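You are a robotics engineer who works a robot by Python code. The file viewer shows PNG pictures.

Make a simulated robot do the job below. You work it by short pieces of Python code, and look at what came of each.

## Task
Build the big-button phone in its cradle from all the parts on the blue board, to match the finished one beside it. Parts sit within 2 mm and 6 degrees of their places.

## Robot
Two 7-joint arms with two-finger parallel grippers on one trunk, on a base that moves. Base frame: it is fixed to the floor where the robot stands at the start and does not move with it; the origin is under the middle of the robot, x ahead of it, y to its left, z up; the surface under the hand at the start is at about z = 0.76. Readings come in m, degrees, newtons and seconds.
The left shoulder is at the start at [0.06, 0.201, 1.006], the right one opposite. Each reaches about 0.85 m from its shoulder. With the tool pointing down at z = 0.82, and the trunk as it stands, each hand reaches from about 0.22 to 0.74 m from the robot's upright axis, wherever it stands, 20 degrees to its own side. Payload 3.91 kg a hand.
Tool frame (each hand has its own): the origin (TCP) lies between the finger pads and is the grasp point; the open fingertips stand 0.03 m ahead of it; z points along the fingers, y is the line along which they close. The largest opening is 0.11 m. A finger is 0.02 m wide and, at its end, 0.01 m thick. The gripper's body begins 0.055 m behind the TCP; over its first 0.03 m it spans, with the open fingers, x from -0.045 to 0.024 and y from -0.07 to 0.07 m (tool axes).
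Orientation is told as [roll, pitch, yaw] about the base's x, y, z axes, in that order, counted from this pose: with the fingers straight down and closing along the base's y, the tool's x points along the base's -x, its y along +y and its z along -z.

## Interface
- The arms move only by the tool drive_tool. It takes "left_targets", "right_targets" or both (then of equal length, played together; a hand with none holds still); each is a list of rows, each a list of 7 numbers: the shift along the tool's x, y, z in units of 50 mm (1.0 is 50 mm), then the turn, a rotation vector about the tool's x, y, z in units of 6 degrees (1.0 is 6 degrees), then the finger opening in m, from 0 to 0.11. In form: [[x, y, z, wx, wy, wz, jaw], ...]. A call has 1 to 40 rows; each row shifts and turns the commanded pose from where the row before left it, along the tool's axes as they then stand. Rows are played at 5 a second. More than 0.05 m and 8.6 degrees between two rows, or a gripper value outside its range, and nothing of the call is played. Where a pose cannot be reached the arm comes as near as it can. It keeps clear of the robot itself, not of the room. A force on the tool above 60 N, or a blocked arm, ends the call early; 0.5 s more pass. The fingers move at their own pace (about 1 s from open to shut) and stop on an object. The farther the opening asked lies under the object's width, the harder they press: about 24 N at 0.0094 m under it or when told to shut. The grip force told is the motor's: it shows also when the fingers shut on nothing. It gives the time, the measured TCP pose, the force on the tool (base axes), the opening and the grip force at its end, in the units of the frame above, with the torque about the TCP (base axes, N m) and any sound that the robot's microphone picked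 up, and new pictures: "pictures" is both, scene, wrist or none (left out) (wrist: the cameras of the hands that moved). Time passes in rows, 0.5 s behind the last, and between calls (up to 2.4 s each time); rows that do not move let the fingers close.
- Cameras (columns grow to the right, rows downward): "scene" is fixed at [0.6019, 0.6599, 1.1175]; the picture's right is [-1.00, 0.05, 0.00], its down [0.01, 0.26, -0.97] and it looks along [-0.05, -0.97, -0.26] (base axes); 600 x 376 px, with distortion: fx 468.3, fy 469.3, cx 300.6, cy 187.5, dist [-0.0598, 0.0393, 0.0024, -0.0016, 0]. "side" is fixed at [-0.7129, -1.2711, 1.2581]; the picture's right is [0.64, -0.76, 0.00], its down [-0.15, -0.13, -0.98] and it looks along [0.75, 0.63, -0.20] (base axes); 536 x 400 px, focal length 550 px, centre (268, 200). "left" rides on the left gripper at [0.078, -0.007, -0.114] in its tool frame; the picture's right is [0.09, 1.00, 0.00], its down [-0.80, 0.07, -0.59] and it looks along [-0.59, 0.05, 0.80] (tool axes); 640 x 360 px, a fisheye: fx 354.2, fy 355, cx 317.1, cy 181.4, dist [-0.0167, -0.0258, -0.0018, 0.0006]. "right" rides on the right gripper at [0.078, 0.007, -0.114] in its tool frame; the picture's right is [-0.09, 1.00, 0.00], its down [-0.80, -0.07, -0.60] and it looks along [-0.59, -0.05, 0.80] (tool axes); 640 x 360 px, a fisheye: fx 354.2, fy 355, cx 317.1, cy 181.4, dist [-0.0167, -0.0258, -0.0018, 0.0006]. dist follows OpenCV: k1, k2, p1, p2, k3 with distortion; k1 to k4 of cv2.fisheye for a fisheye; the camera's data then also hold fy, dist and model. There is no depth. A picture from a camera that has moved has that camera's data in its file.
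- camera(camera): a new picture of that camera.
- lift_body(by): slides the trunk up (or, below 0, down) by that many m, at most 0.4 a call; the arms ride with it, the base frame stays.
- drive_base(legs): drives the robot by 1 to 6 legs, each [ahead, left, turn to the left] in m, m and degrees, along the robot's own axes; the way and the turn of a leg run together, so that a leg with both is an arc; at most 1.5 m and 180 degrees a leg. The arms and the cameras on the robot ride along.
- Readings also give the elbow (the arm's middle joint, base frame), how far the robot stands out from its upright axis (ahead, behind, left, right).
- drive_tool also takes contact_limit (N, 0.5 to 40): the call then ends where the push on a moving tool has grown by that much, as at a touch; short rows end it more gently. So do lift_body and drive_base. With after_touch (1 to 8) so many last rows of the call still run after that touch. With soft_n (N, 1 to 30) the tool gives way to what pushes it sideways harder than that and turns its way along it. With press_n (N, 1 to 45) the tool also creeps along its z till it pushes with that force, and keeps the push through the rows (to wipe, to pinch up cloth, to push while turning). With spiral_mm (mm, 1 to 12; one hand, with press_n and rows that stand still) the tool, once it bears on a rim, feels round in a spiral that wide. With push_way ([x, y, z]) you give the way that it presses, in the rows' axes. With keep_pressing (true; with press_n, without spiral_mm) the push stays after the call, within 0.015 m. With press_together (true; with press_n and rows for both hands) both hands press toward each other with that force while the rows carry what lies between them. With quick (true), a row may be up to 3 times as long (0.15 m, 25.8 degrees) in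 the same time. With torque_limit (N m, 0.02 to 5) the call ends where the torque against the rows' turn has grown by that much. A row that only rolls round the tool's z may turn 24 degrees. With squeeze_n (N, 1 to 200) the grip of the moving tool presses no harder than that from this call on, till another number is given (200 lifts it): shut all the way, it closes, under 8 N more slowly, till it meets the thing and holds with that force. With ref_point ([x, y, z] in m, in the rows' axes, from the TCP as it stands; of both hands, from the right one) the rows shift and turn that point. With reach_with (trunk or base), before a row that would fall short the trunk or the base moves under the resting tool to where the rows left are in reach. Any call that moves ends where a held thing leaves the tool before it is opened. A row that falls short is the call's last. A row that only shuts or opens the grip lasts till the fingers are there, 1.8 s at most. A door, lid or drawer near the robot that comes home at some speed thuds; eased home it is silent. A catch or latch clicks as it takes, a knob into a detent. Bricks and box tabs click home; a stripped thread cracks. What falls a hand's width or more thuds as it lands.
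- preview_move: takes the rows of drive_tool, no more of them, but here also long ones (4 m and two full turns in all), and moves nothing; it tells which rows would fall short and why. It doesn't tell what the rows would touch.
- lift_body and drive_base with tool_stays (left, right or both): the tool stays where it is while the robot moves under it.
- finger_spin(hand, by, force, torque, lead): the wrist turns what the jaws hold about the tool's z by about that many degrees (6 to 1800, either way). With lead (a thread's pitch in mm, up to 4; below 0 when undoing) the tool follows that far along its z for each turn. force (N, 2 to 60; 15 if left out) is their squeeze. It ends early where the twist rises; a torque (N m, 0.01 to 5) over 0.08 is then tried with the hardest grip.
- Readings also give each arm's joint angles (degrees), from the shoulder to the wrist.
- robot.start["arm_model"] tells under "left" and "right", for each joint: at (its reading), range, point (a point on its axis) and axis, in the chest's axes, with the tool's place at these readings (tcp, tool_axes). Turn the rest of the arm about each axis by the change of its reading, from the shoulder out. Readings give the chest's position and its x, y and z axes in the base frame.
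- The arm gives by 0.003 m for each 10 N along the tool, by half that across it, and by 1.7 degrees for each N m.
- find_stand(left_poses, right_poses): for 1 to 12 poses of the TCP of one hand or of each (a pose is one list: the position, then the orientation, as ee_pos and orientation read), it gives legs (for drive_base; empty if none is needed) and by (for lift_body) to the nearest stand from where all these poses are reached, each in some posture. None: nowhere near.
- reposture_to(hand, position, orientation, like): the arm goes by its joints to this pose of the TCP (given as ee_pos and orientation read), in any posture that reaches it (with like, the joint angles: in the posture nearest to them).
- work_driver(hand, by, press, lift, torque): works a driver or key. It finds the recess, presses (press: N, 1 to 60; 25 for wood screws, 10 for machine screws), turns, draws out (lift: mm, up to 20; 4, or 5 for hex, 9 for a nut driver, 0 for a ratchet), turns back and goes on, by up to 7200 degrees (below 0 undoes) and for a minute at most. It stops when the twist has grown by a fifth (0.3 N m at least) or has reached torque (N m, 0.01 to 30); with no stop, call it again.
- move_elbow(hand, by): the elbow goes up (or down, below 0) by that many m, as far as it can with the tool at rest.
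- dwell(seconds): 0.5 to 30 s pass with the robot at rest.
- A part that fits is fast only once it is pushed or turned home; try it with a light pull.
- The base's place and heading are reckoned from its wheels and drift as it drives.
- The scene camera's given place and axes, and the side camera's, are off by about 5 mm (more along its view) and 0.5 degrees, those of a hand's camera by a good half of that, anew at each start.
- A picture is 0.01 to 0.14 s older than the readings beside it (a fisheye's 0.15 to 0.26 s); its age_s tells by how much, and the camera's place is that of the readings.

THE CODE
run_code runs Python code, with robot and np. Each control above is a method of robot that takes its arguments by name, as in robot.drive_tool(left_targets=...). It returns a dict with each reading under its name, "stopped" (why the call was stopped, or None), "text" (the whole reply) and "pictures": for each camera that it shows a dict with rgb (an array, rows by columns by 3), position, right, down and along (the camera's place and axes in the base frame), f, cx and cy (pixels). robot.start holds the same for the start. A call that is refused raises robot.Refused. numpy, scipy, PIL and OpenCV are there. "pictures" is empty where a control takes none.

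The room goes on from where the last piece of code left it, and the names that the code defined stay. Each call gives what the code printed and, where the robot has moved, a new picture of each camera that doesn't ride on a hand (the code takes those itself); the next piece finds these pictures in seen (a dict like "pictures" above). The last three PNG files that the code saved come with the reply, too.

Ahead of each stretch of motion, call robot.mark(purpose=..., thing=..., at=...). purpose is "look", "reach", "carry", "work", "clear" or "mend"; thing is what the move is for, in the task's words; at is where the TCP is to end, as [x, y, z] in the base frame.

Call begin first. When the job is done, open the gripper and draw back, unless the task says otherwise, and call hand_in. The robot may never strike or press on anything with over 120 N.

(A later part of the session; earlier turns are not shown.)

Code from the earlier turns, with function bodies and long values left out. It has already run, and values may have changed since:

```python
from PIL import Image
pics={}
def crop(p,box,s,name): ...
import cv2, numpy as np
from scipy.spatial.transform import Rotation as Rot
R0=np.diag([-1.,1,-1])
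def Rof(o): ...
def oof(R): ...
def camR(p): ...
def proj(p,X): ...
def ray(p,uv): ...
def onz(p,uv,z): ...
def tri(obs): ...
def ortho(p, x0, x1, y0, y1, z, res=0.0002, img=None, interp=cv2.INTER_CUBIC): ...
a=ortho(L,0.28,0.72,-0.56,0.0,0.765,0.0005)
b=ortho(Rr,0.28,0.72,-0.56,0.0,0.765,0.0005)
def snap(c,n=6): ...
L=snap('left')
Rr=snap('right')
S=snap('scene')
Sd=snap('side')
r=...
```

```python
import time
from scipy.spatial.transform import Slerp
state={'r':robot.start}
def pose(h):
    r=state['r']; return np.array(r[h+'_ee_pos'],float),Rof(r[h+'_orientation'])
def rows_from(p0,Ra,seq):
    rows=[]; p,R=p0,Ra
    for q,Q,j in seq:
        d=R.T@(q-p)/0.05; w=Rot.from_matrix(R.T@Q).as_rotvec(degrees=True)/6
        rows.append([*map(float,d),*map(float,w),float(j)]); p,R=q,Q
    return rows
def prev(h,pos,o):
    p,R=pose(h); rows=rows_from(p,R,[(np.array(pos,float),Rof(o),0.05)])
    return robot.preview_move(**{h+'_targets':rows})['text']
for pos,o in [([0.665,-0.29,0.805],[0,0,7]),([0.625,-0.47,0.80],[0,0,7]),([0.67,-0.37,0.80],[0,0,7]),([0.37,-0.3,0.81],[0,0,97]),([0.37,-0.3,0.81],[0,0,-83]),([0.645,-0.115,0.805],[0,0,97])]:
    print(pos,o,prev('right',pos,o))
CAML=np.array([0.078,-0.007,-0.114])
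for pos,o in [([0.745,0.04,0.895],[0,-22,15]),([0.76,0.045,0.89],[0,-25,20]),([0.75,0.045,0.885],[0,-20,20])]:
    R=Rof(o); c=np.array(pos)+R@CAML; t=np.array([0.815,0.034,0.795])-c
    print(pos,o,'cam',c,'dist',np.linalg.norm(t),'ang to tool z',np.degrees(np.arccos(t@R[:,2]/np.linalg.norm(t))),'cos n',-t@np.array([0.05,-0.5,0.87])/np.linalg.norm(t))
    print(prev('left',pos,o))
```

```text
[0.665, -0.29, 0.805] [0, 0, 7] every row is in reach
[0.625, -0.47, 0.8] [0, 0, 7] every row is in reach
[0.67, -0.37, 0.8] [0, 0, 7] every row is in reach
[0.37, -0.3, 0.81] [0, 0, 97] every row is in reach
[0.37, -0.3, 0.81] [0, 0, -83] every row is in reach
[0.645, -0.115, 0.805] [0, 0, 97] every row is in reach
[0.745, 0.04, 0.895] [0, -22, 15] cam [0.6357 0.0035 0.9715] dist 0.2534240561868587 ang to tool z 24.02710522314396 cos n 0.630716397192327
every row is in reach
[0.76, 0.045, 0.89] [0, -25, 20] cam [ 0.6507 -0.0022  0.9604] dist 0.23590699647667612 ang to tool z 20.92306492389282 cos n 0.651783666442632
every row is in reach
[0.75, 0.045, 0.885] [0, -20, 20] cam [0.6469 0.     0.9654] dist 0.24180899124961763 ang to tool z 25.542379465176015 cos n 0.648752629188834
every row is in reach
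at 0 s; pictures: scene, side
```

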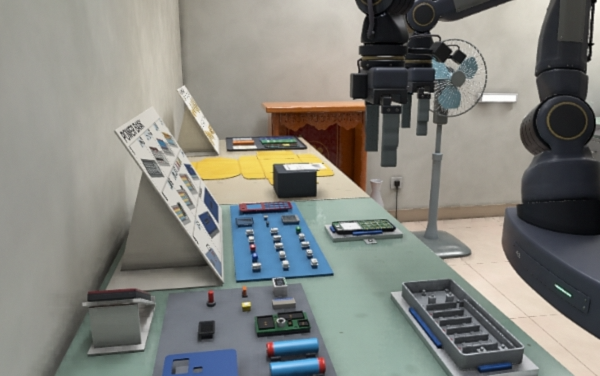

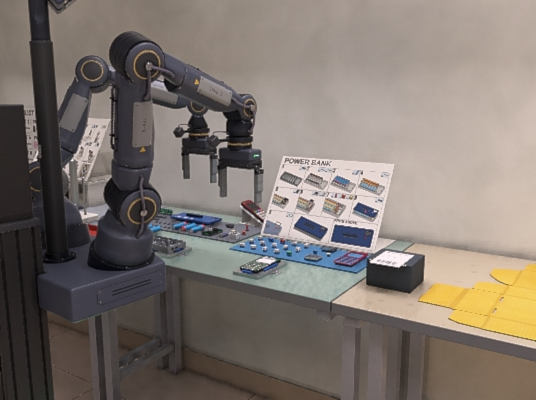

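```python
from scipy.interpolate import CubicSpline, PchipInterpolator
log=[]
def show(r,h='left'):
    print('t',r['clock'],'stop',r['stopped'],'pos',r[h+'_ee_pos'],'ori',r[h+'_orientation'],'F',r[h+'_contact_force'],'w',r[h+'_width'],'g',r[h+'_grip_force'],'q',r[h+'_joint angles'])
    extra=[l for l in r['text'].split('\n') if not any(l.startswith(k) for k in('clock','left_','right_','trunk','robot x','stands','chest'))]
    if extra: print('   ',extra)
def path(p0,Ra,j0,wps,vmax=0.04,wmax=7.5,ease=True,nmin=1):
    """wps: list of (pos,R,jaw). Smooth path, sampled to rows."""
    P=[p0]+[np.array(w[0],float) for w in wps]; Q=[Ra]+[w[1] for w in wps]; J=[j0]+[w[2] for w in wps]
    seg=[max(np.linalg.norm(P[i+1]-P[i])/vmax,Rot.from_matrix(Q[i].T@Q[i+1]).magnitude()*180/np.pi/wmax,1e-3) for i in range(len(P)-1)]
    T=np.concatenate([[0],np.cumsum(seg)])
    f=PchipInterpolator(T,np.array(P)) if len(P)>2 else (lambda t:P[0]+(P[1]-P[0])*t/T[-1])
    sl=Slerp(T,Rot.from_matrix(np.array(Q)))
    n=max(nmin,int(np.ceil(T[-1]))+(2 if ease and T[-1]>1.5 else 0))
    while True:
        v=np.ones(n)
        if ease and n>=4: v[0]=0.5; v[-1]=0.3; v[-2]=0.7
        elif ease and n>=2: v[-1]=0.5
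        ts=np.minimum(np.cumsum(v)/v.sum()*T[-1],T[-1])
        seq=[(np.array(f(t)),sl(t).as_matrix(),float(np.interp(t,T,J))) for t in ts]
        rows=np.array(rows_from(p0,Ra,seq))
        if np.linalg.norm(rows[:,:3],axis=1).max()<0.99 and np.linalg.norm(rows[:,3:6],axis=1).max()<1.42: return seq
        n+=1
cmd={h:(*pose(h),0.11) for h in('left','right')}
def play(h,seq,quiet=False,**kw):
    p,R,j=cmd[h]; rows=rows_from(p,R,seq)
    r=robot.drive_tool(**{h+'_targets':rows},**kw); state['r']=r; log.append(r['text'])
    cmd[h]=seq[-1] if not r['stopped'] else (*pose(h),seq[-1][2])
    if not quiet:
        show(r,h); q,Q=pose(h); print('    err mm',((q-seq[-1][0])*1000).round(1),'deg',Rot.from_matrix(Q@seq[-1][1].T).as_rotvec(degrees=True).round(2))
    return r
def go(h,wps,vmax=0.04,wmax=7.5,hold=0,ease=True,nmin=1,**kw):
    p,R,j=cmd[h]; wps=[(np.array(w[0],float),w[1] if np.shape(w[1])==(3,3) else Rof(w[1]),w[2]) for w in wps]
    seq=path(p,R,j,wps,vmax,wmax,ease,nmin); seq+= [seq[-1]]*hold
    return play(h,seq,**kw)
shots={}
def shot(name,c='left',n=6):
    q=snap(c,n); q['tcp']=pose(c) if c in('left','right') else None; q['cam']=c; q['w']=state['r'].get(c+'_width'); shots[name]=q; return q
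shots['L0']=L; L['tcp']=pose('left'); shots['R0']=Rr; Rr['tcp']=pose('right')
robot.mark(purpose='look',thing='the finished phone',at=[0.765,0.065,0.898])
go('left',[([0.62,0.06,0.97],[0,-12,12],0.11),([0.765,0.065,0.898],[0,-20,20],0.11)])
m=shot('model')
Image.fromarray(m['rgb']).resize((1280,720),Image.BICUBIC).save('a.png')
```

```text
t 3.0 stop None pos [0.748, 0.063, 0.907] ori [0.0, -19.2, 19.1] F [-0.4, -0.3, -0.3] w 0.1103 g 0.1 q [-16.8, 85.3, -16.1, 2.9, -13.9, 81.0, 33.7]
    ['left hand out of reach, approached as far as the arm can: row 11 (row 11: joint 4 at its end (1 is at the shoulder); short by 0.009 m and 0.0 degrees)', "left joints allow a turn about the tool's z of: [200.0, -130.0]"]
    err mm [-17.  -2.   9.] deg [-0.27  0.75 -0.9 ]
at 3 s; pictures: scene, side, a.png
```

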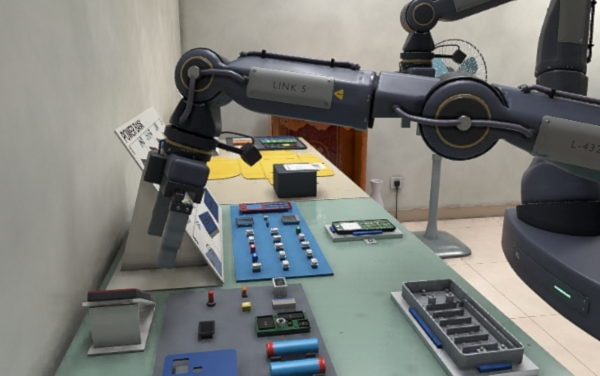

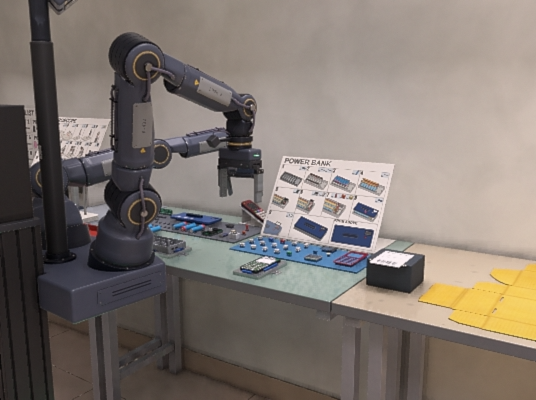

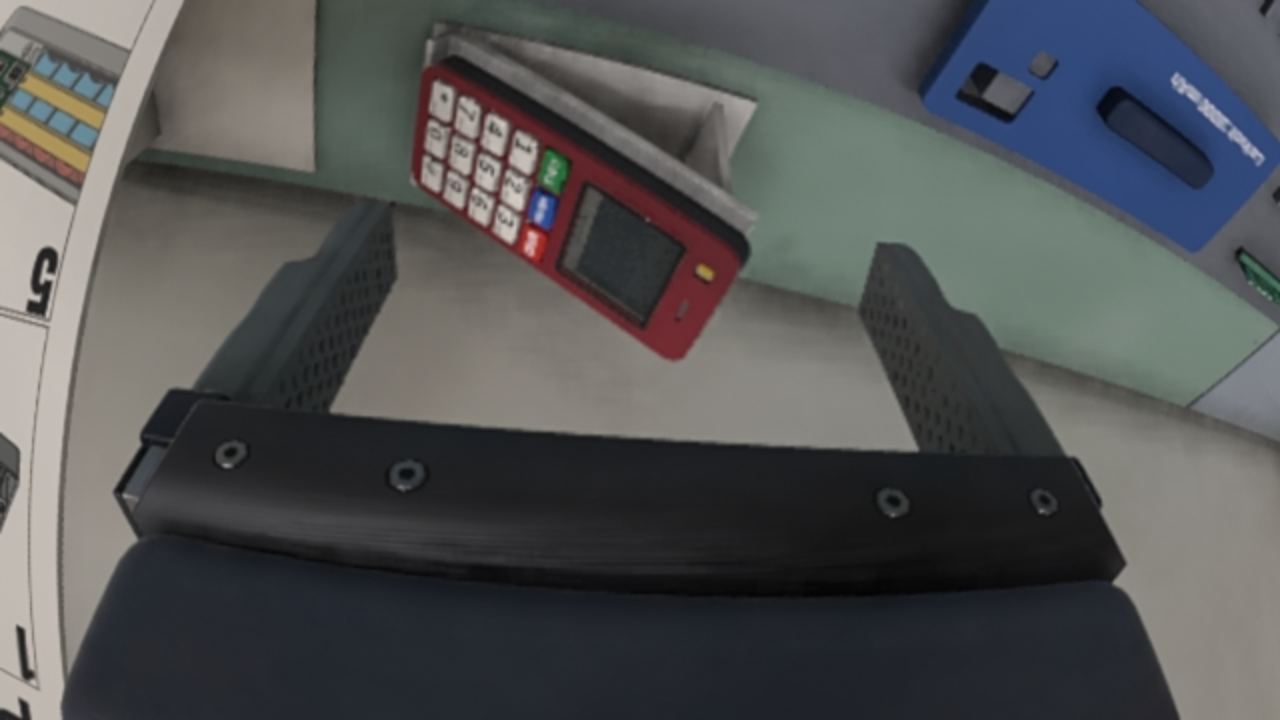

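```python
m=shot('model',n=16)
def sharpen(f,s=1.0,a=1.0):
    return np.clip(f+a*(f-cv2.GaussianBlur(f,(0,0),s)),0,255)
def plane_view(p,c,u,v,hu,hv,res,img=None):
    # u: picture right, v: picture up
    a=np.arange(-hu,hu,res); b=np.arange(hv,-hv,-res); B,A=np.meshgrid(b,a,indexing='ij')
    P=np.array(c)+A.reshape(-1,1)*np.array(u)+B.reshape(-1,1)*np.array(v)
    uv=proj(p,P).reshape(A.shape+(2,)).astype(np.float32)
    return np.clip(cv2.remap(p['f32'] if img is None else img,uv[...,0],uv[...,1],cv2.INTER_LANCZOS4),0,255).astype(np.uint8)
c7,s7=np.cos(np.radians(7)),np.sin(np.radians(7))
u=np.array([c7,s7,0]); v=np.array([-s7*0.866,c7*0.866,0.5]); n=np.cross(u,v)
d=ray(m,(280,102))[0]; c=m['position']+d*((np.array([0.78,0.116,0.84])-m['position'])@n/(d@n)); print(c)
Image.fromarray(plane_view(m,c,u,v,0.045,0.085,0.00014)).save('a.png')
crop(m,(195,10,395,190),7,'b.png')
```

```text
[0.8124 0.0607 0.8061]
at 3 s; pictures: a.png, b.png
```

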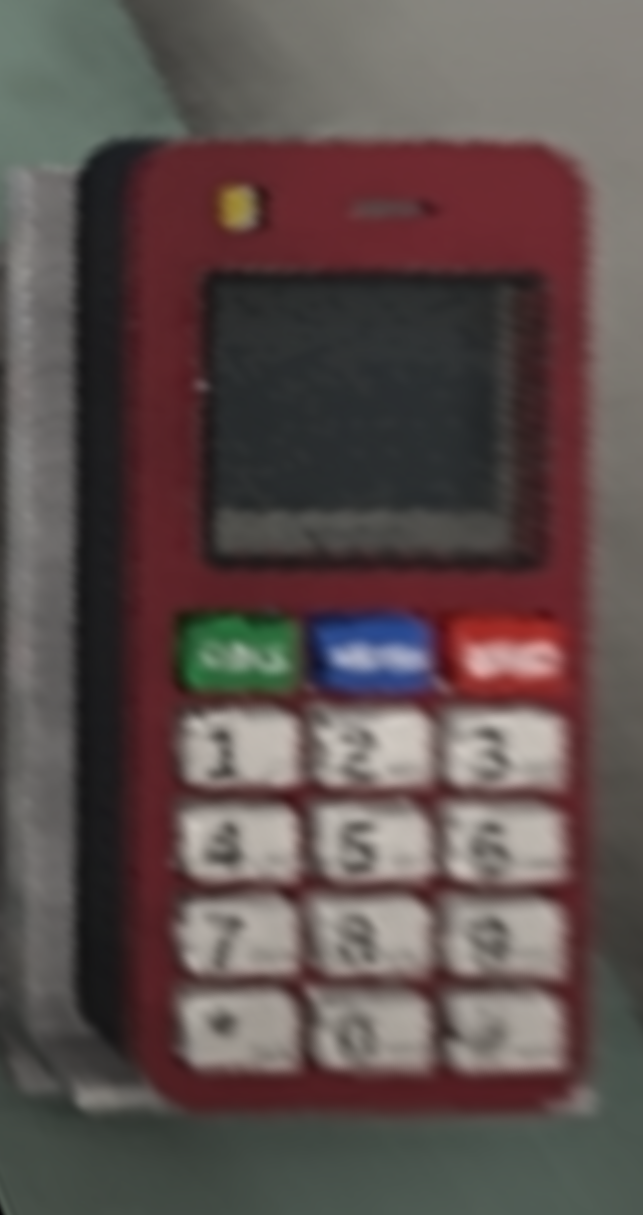

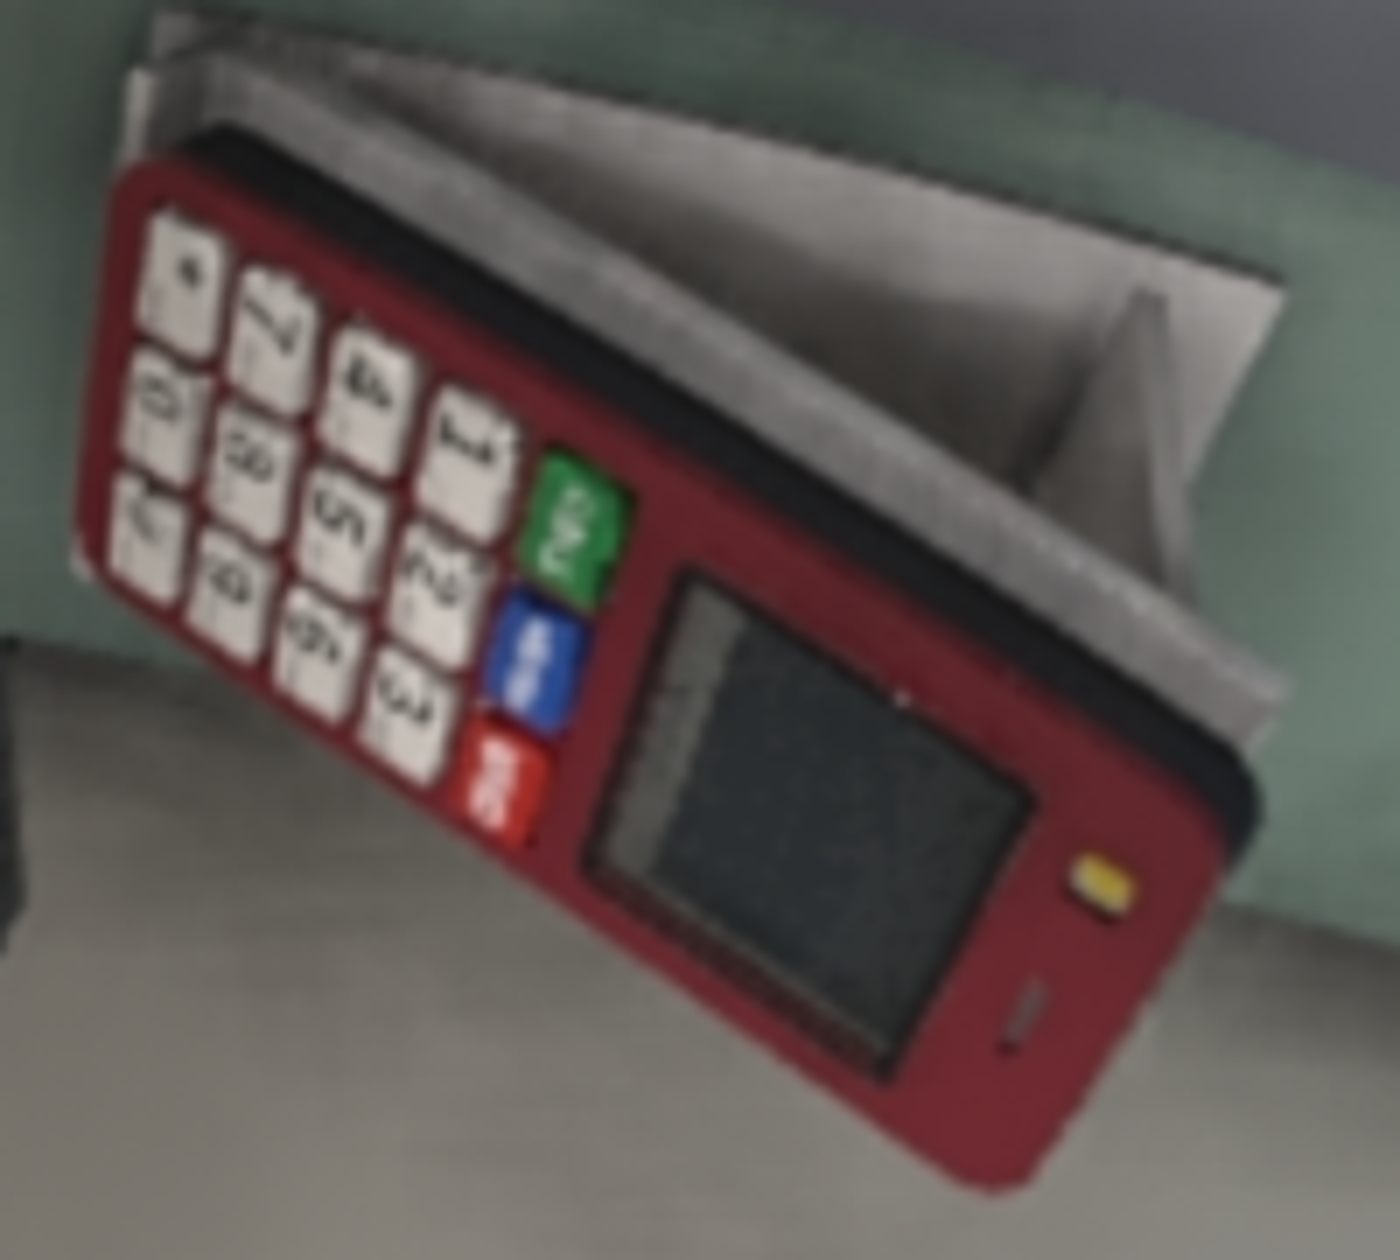

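```python
robot.mark(purpose='reach',thing='the parts on the blue board',at=[0.53,-0.25,0.93])
go('left',[([0.64,0.11,0.935],[0,-10,14],0.11),([0.50,0.20,0.93],[0,0,7],0.11)])
print(state['r']['text'])
```

```text
t 5.5 stop None pos [0.4857, 0.2051, 0.9425] ori [-0.1, 0.7, 6.2] F [-0.1, -0.2, -0.2] w 0.1103 g 0.0 q [-13.8, 29.0, -10.9, 92.6, -16.5, 62.1, 18.6]
    ["left joints allow a turn about the tool's z of: [210.0, -210.0]"]
    err mm [-14.3   5.1  12.5] deg [-0.18  0.68 -0.8 ]
clock: 5.5
left_ee_pos: [0.4857, 0.2051, 0.9425]
left_orientation: [-0.1, 0.7, 6.2]
left_contact_force: [-0.1, -0.2, -0.2]
left_torque: [-0.03, 0.01, -0.02]
left_width: 0.1103
left_grip_force: 0.0
left_joint angles: [-13.8, 29.0, -10.9, 92.6, -16.5, 62.1, 18.6]
left_elbow: [0.2198, 0.2665, 1.2954]
right_ee_pos: [0.3066, -0.3215, 1.0114]
right_orientation: [0.1, 0.0, 0.0]
right_contact_force: [-0.5, -0.6, -0.4]
right_torque: [0.01, -0.01, 0.05]
right_width: 0.1103
right_grip_force: 0.0
right_joint angles: [13.4, -8.2, 3.4, 115.7, -20.5, 70.1, -3.3]
right_elbow: [0.0117, -0.3068, 1.3241]
left joints allow a turn about the tool's z of: [210.0, -210.0]
trunk travel left (down, up): [-0.45, 0.14]
robot x, y, heading: [0.0004, -0.0019, -0.2]
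stands out: [0.535, 0.287, 0.328, 0.393]
chest position: [0.0004, 0.0, 1.006]
chest axes: [[1.0, 0.0, -0.0013], [0.0, 1.0, 0.0003], [0.0013, -0.0003, 1.0]]
at 6 s; pictures: scene, side
```

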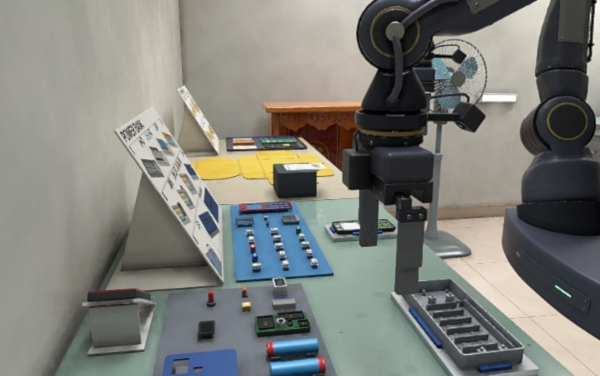

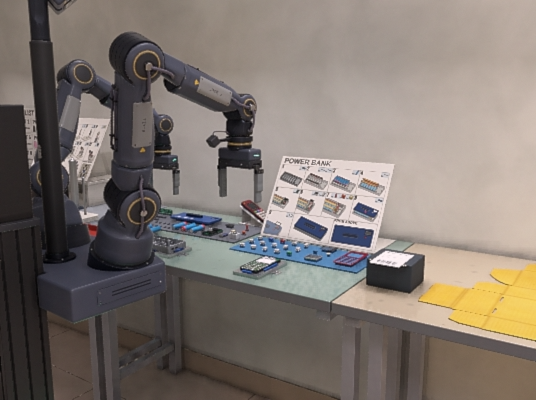

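```python
r=robot.drive_base(legs=[[0.03,-0.45,0]]); state['r']=r; print(r['text'])
for h in cmd: cmd[h]=(*pose(h),0.11)
b1=shot('board1',n=12)
Image.fromarray(b1['rgb'][::-1,::-1]).resize((1600,900),Image.BICUBIC).save('a.png')
```

```text
clock: 8.6
left_ee_pos: [0.5173, -0.2451, 0.9418]
left_orientation: [-0.1, 0.7, 5.9]
left_contact_force: [-0.7, -0.5, -0.4]
left_torque: [-0.01, -0.01, 0.0]
left_width: 0.1103
left_grip_force: 0.1
left_joint angles: [-13.8, 29.1, -10.8, 92.4, -16.4, 62.2, 18.6]
left_elbow: [0.2506, -0.1834, 1.2964]
right_ee_pos: [0.3347, -0.7721, 1.0116]
right_orientation: [0.1, 0.1, -0.4]
right_contact_force: [0.2, 0.9, 0.1]
right_torque: [-0.02, 0.04, 0.01]
right_width: 0.1103
right_grip_force: 0.1
right_joint angles: [13.4, -8.2, 3.4, 115.8, -20.5, 70.1, -3.3]
right_elbow: [0.0417, -0.7533, 1.3214]
trunk travel left (down, up): [-0.449, 0.141]
robot x, y, heading: [0.0331, -0.4463, -0.2]
stands out: [0.536, 0.287, 0.327, 0.393]
chest position: [0.0302, -0.448, 1.0053]
chest axes: [[1.0, -0.0048, -0.0014], [0.0048, 1.0, 0.0004], [0.0014, -0.0004, 1.0]]
at 9 s; pictures: scene, side, a.png
```

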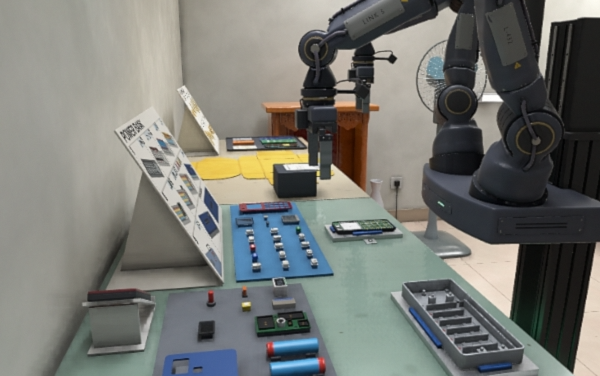

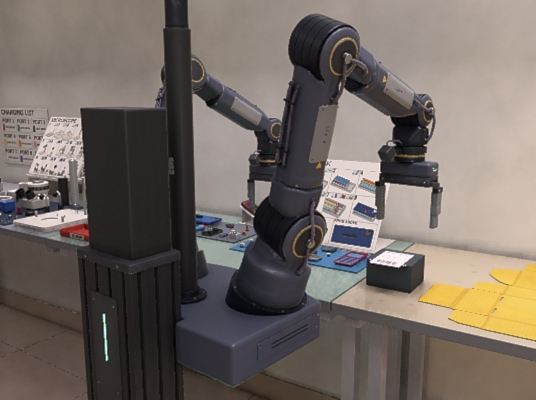

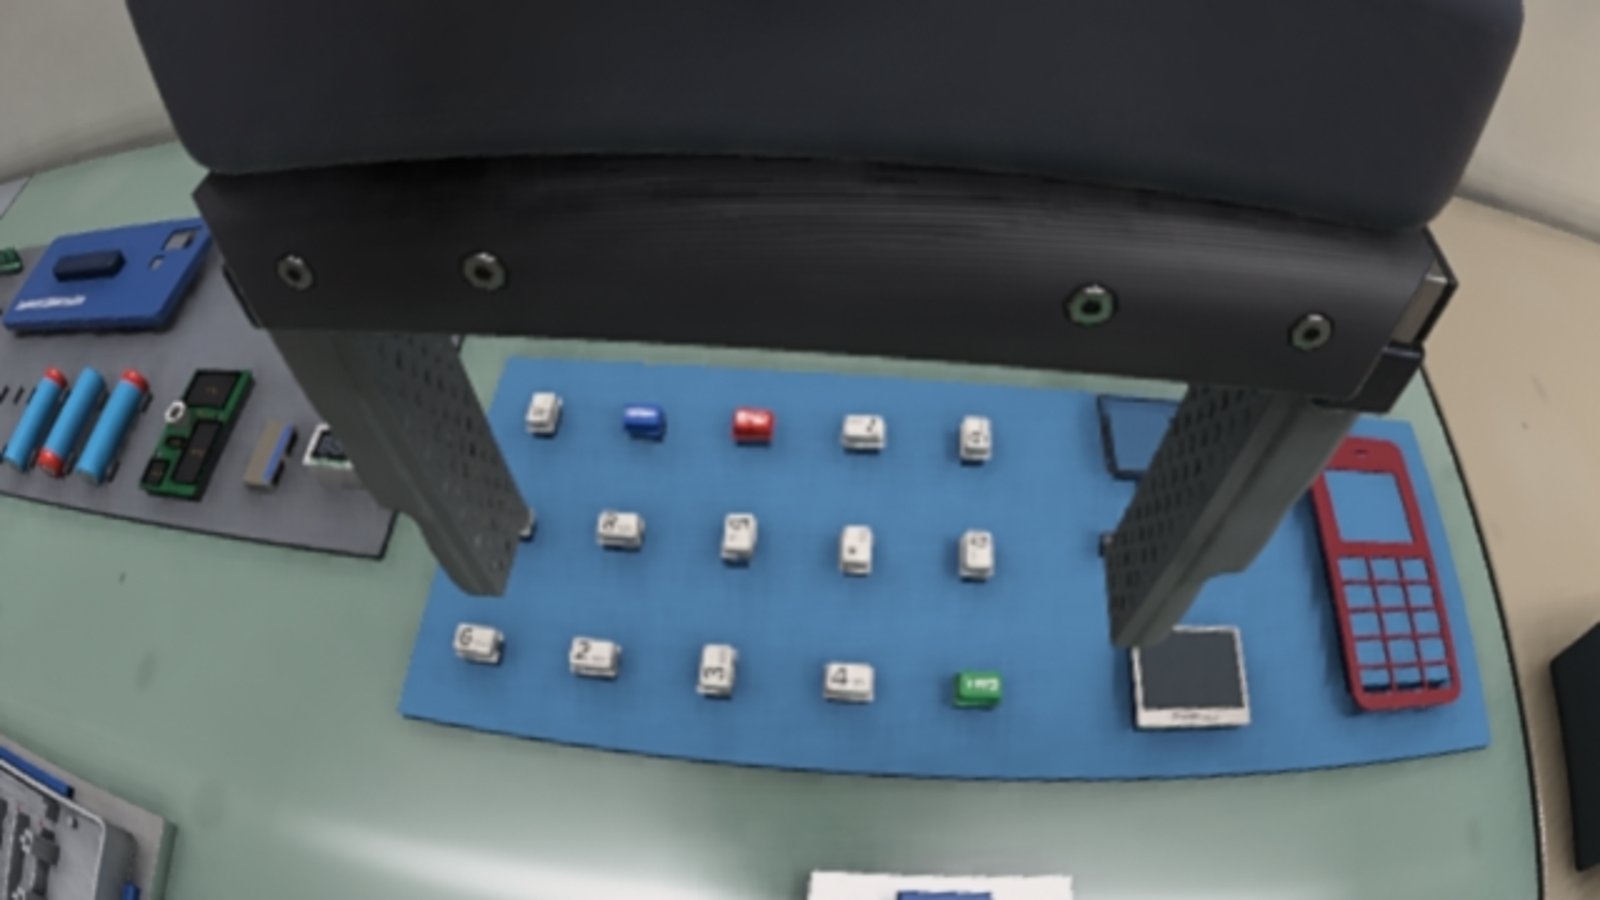

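```python
b1=shot('board1',n=24)
ya=np.radians(6.3); ex=np.array([np.cos(ya),np.sin(ya),0]); ey=np.array([-np.sin(ya),np.cos(ya),0])
c=onz(b1,(639-742/2.5,359-540/2.5),0.775)[0]; print(c)
Image.fromarray(plane_view(b1,c,-ey,ex,0.115,0.075,0.00014,sharpen(b1['f32'],1.0,0.6))).save('a.png')
Image.fromarray(plane_view(b1,c-0.21*ey,-ey,ex,0.1,0.09,0.00016)).save('b.png')
print(b1['position'],b1['right'],b1['down'],b1['along'])
```

```text
[ 0.5925 -0.2068  0.775 ]
[ 0.4409 -0.2593  1.0564] [-0.1918  0.9815 -0.0017] [0.7972 0.1568 0.5829] [ 0.5724  0.1105 -0.8125]
at 9 s; pictures: a.png, b.png
```

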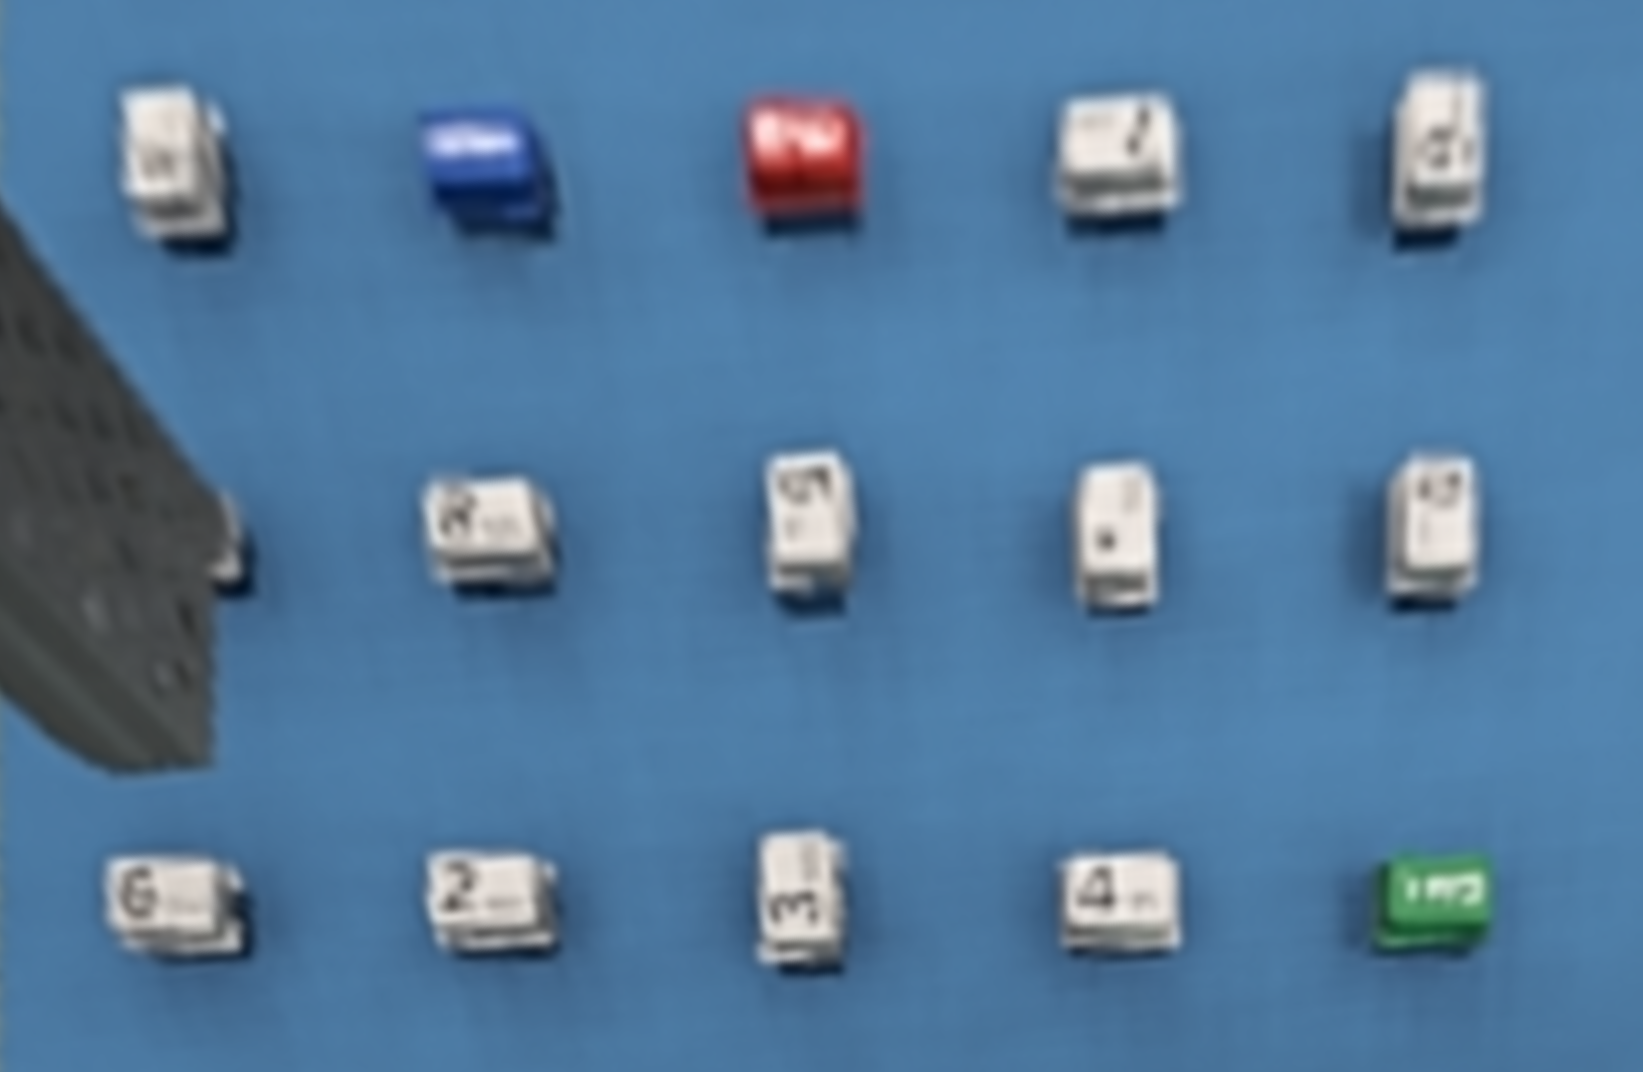

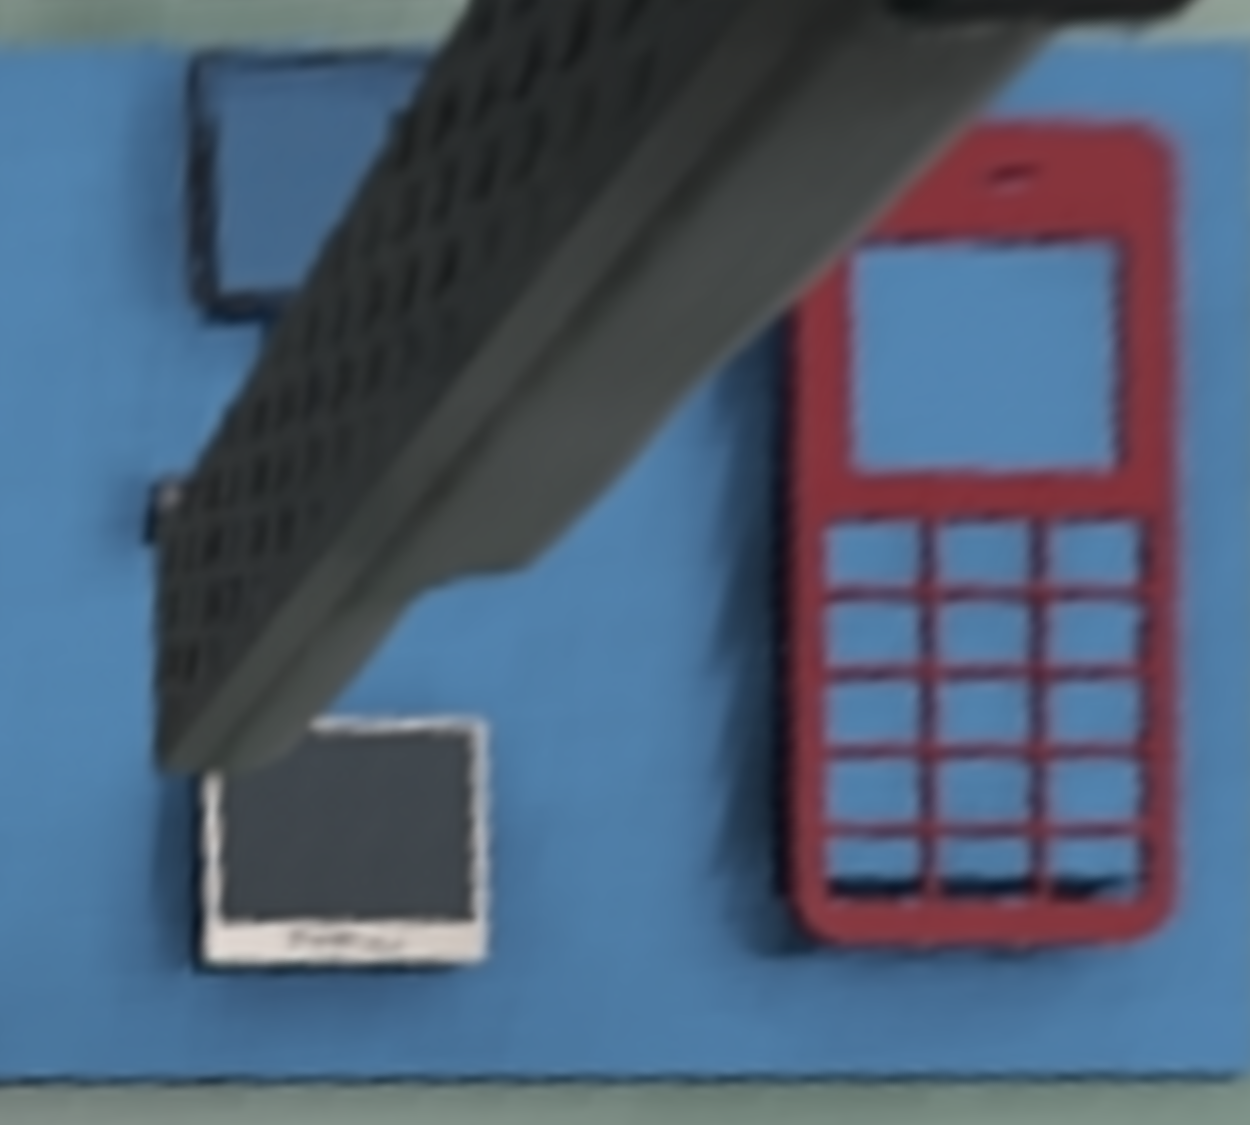

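```python
robot.mark(purpose='look',thing='the seats in the phone in its cradle',at=[0.40,-0.297,0.853])
go('left',[([0.40,-0.297,0.853],[0,0,6.3],0.065)],hold=1)
c1=shot('cradle1',n=24)
Image.fromarray(c1['rgb'][::-1,::-1]).resize((1600,900),Image.BICUBIC).save('a.png')
Image.fromarray(plane_view(c1,[0.415,-0.303,0.777],-ey,ex,0.055,0.085,0.00012)).save('b.png')
```

```text
t 10.5 stop None pos [0.3998, -0.298, 0.8543] ori [0.0, 0.3, 6.4] F [0.9, 0.6, 0.5] w 0.0648 g 0.1 q [-22.9, 27.7, -13.2, 121.7, -22.6, 37.5, 36.5]
    ["left joints allow a turn about the tool's z of: [240.0, -210.0]"]
    err mm [-0.2 -1.   1.3] deg [-0.03  0.3   0.1 ]
at 11 s; pictures: scene, side, a.png, b.png
```

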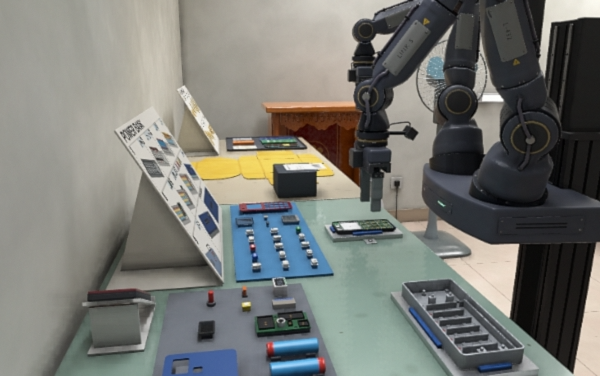

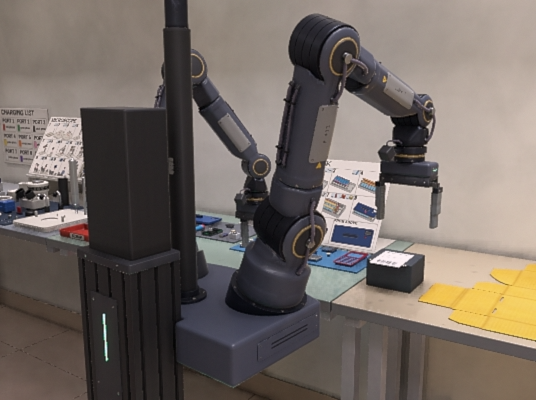

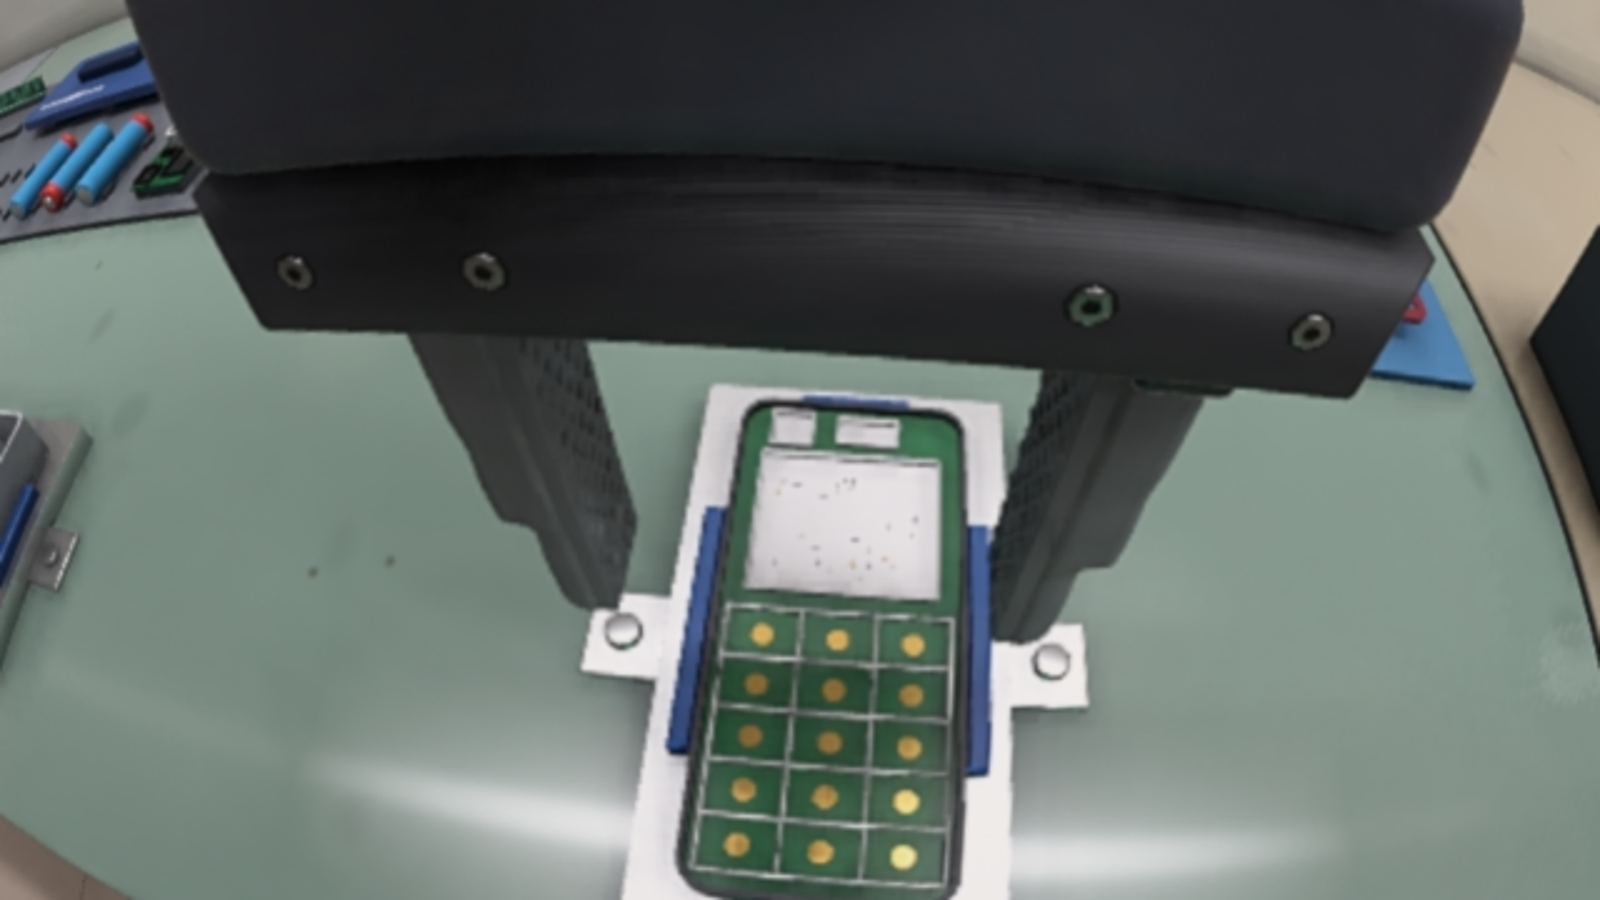

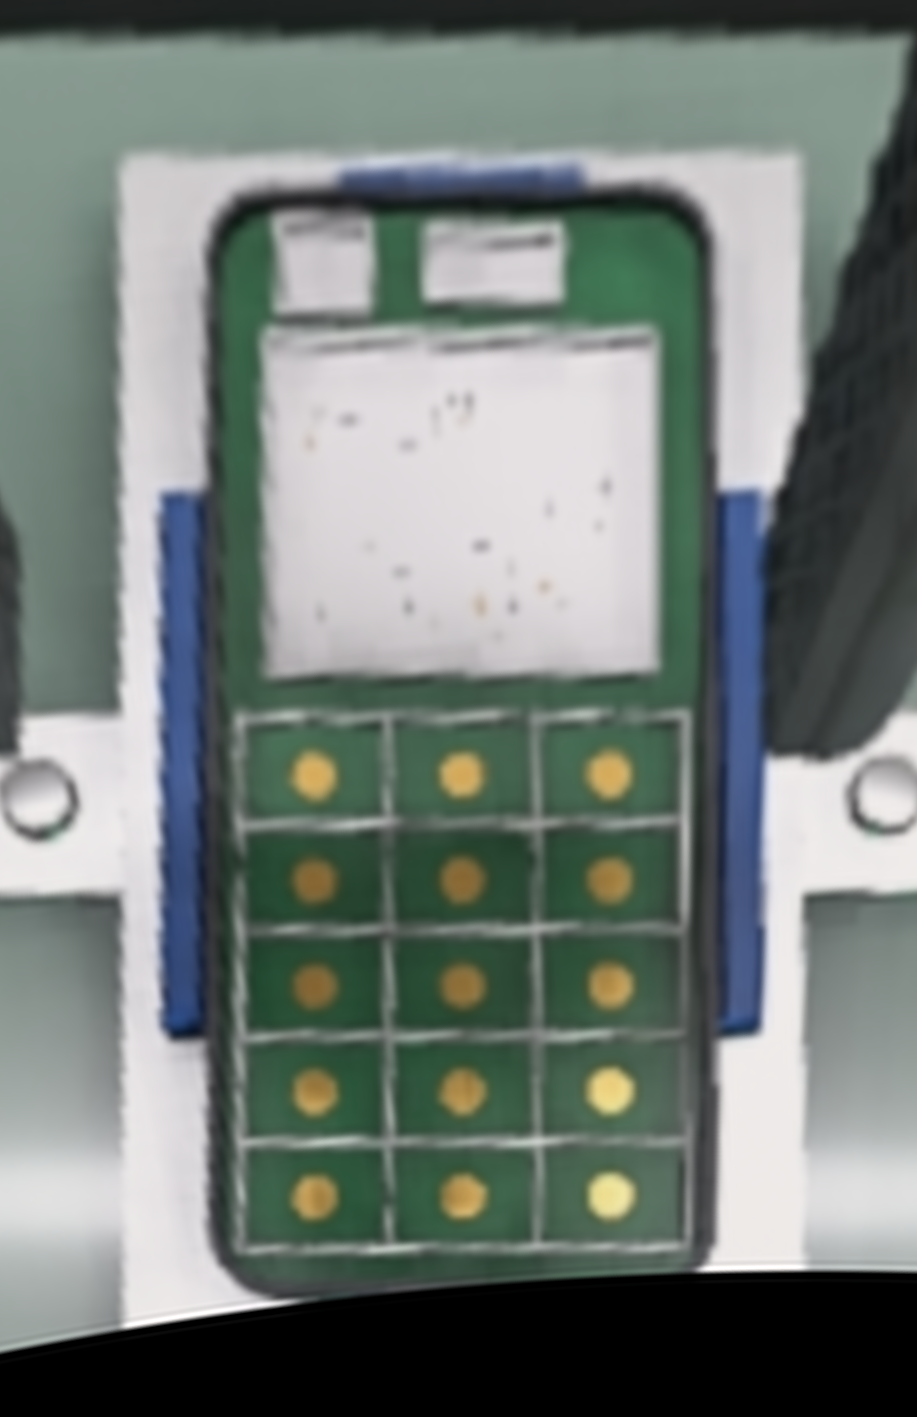

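```python
def cam_in_tool(p):
    t,R=p['tcp']; return R.T@(p['position']-t), R.T@camR(p)
for k in ['L0','model','board1','cradle1']:
    a,b=cam_in_tool(shots[k]); print(k,a*1000,b.T.ravel())
def overlay(p,box,s,name,lines=(),pts=(),flip=True,img=None,gamma=1.0):
    x0,y0,x1,y1=box; f=(p['f32'] if img is None else img)[y0:y1,x0:x1]
    f=255*(np.clip(f,0,255)/255)**gamma
    im=np.clip(cv2.resize(f.astype(np.float32),None,fx=s,fy=s,interpolation=cv2.INTER_CUBIC),0,255).astype(np.uint8).copy()
    T=lambda uv:((np.atleast_2d(uv)-[x0,y0]+0.5)*s-0.5)
    for l,col in lines:
        cv2.polylines(im,[np.round(T(l)*16).astype(np.int32)],False,col,1,cv2.LINE_AA,4)
    for q,col in pts:
        for a in T(q): cv2.drawMarker(im,(int(round(a[0])),int(round(a[1]))),col,cv2.MARKER_CROSS,9,1)
    if flip: im=im[::-1,::-1].copy()
    if name: Image.fromarray(im).save(name)
    return im
def t2w(p,X): t,R=p['tcp']; return t+np.atleast_2d(X)@R.T
def fing(p,w=None):
    w=p['w'] if w is None else w; out=[]
    for sg in(-1,1):
        y=sg*w/2
        out.append((proj(p,t2w(p,np.array([[.01,y,-0.02],[.01,y,0.0],[.01,y,.03],[-.01,y,.03],[-.01,y,0.0],[-.01,y,-0.02]]))),(255,0,0)))
        out.append((proj(p,t2w(p,np.array([[.01,y,.03],[.01,y+sg*.01,.03],[.01,y+sg*.01,.01]]))),(255,255,0)))
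    return out
a=overlay(b1,(130,85,230,185),8,None,fing(b1),flip=False,gamma=0.6); b=overlay(b1,(410,105,510,205),8,None,fing(b1),flip=False,gamma=0.6)
Image.fromarray(np.hstack([a,b])).save('a.png')
a=overlay(c1,(170,85,270,185),8,None,fing(c1),flip=False,gamma=0.6); b=overlay(c1,(360,105,460,205),8,None,fing(c1),flip=False,gamma=0.6)
Image.fromarray(np.hstack([a,b])).save('b.png')
```

```text
L0 [  78.1   -5.9 -113.8] [ 0.0878  0.9961 -0.001  -0.8024  0.0701 -0.5927 -0.5903  0.0528  0.8055]
model [  78.4375   -5.9153 -114.0387] [ 0.0883  0.9961  0.0006 -0.801   0.0714 -0.5944 -0.5921  0.052   0.8042]
board1 [  78.8492   -6.4698 -113.6341] [ 0.0899  0.996   0.001  -0.8019  0.073  -0.5929 -0.5906  0.0525  0.8053]
cradle1 [  77.8803   -7.2299 -112.9938] [ 0.0884  0.9961 -0.0007 -0.8001  0.0706 -0.5957 -0.5933  0.0532  0.8032]
at 11 s; pictures: a.png, b.png
```

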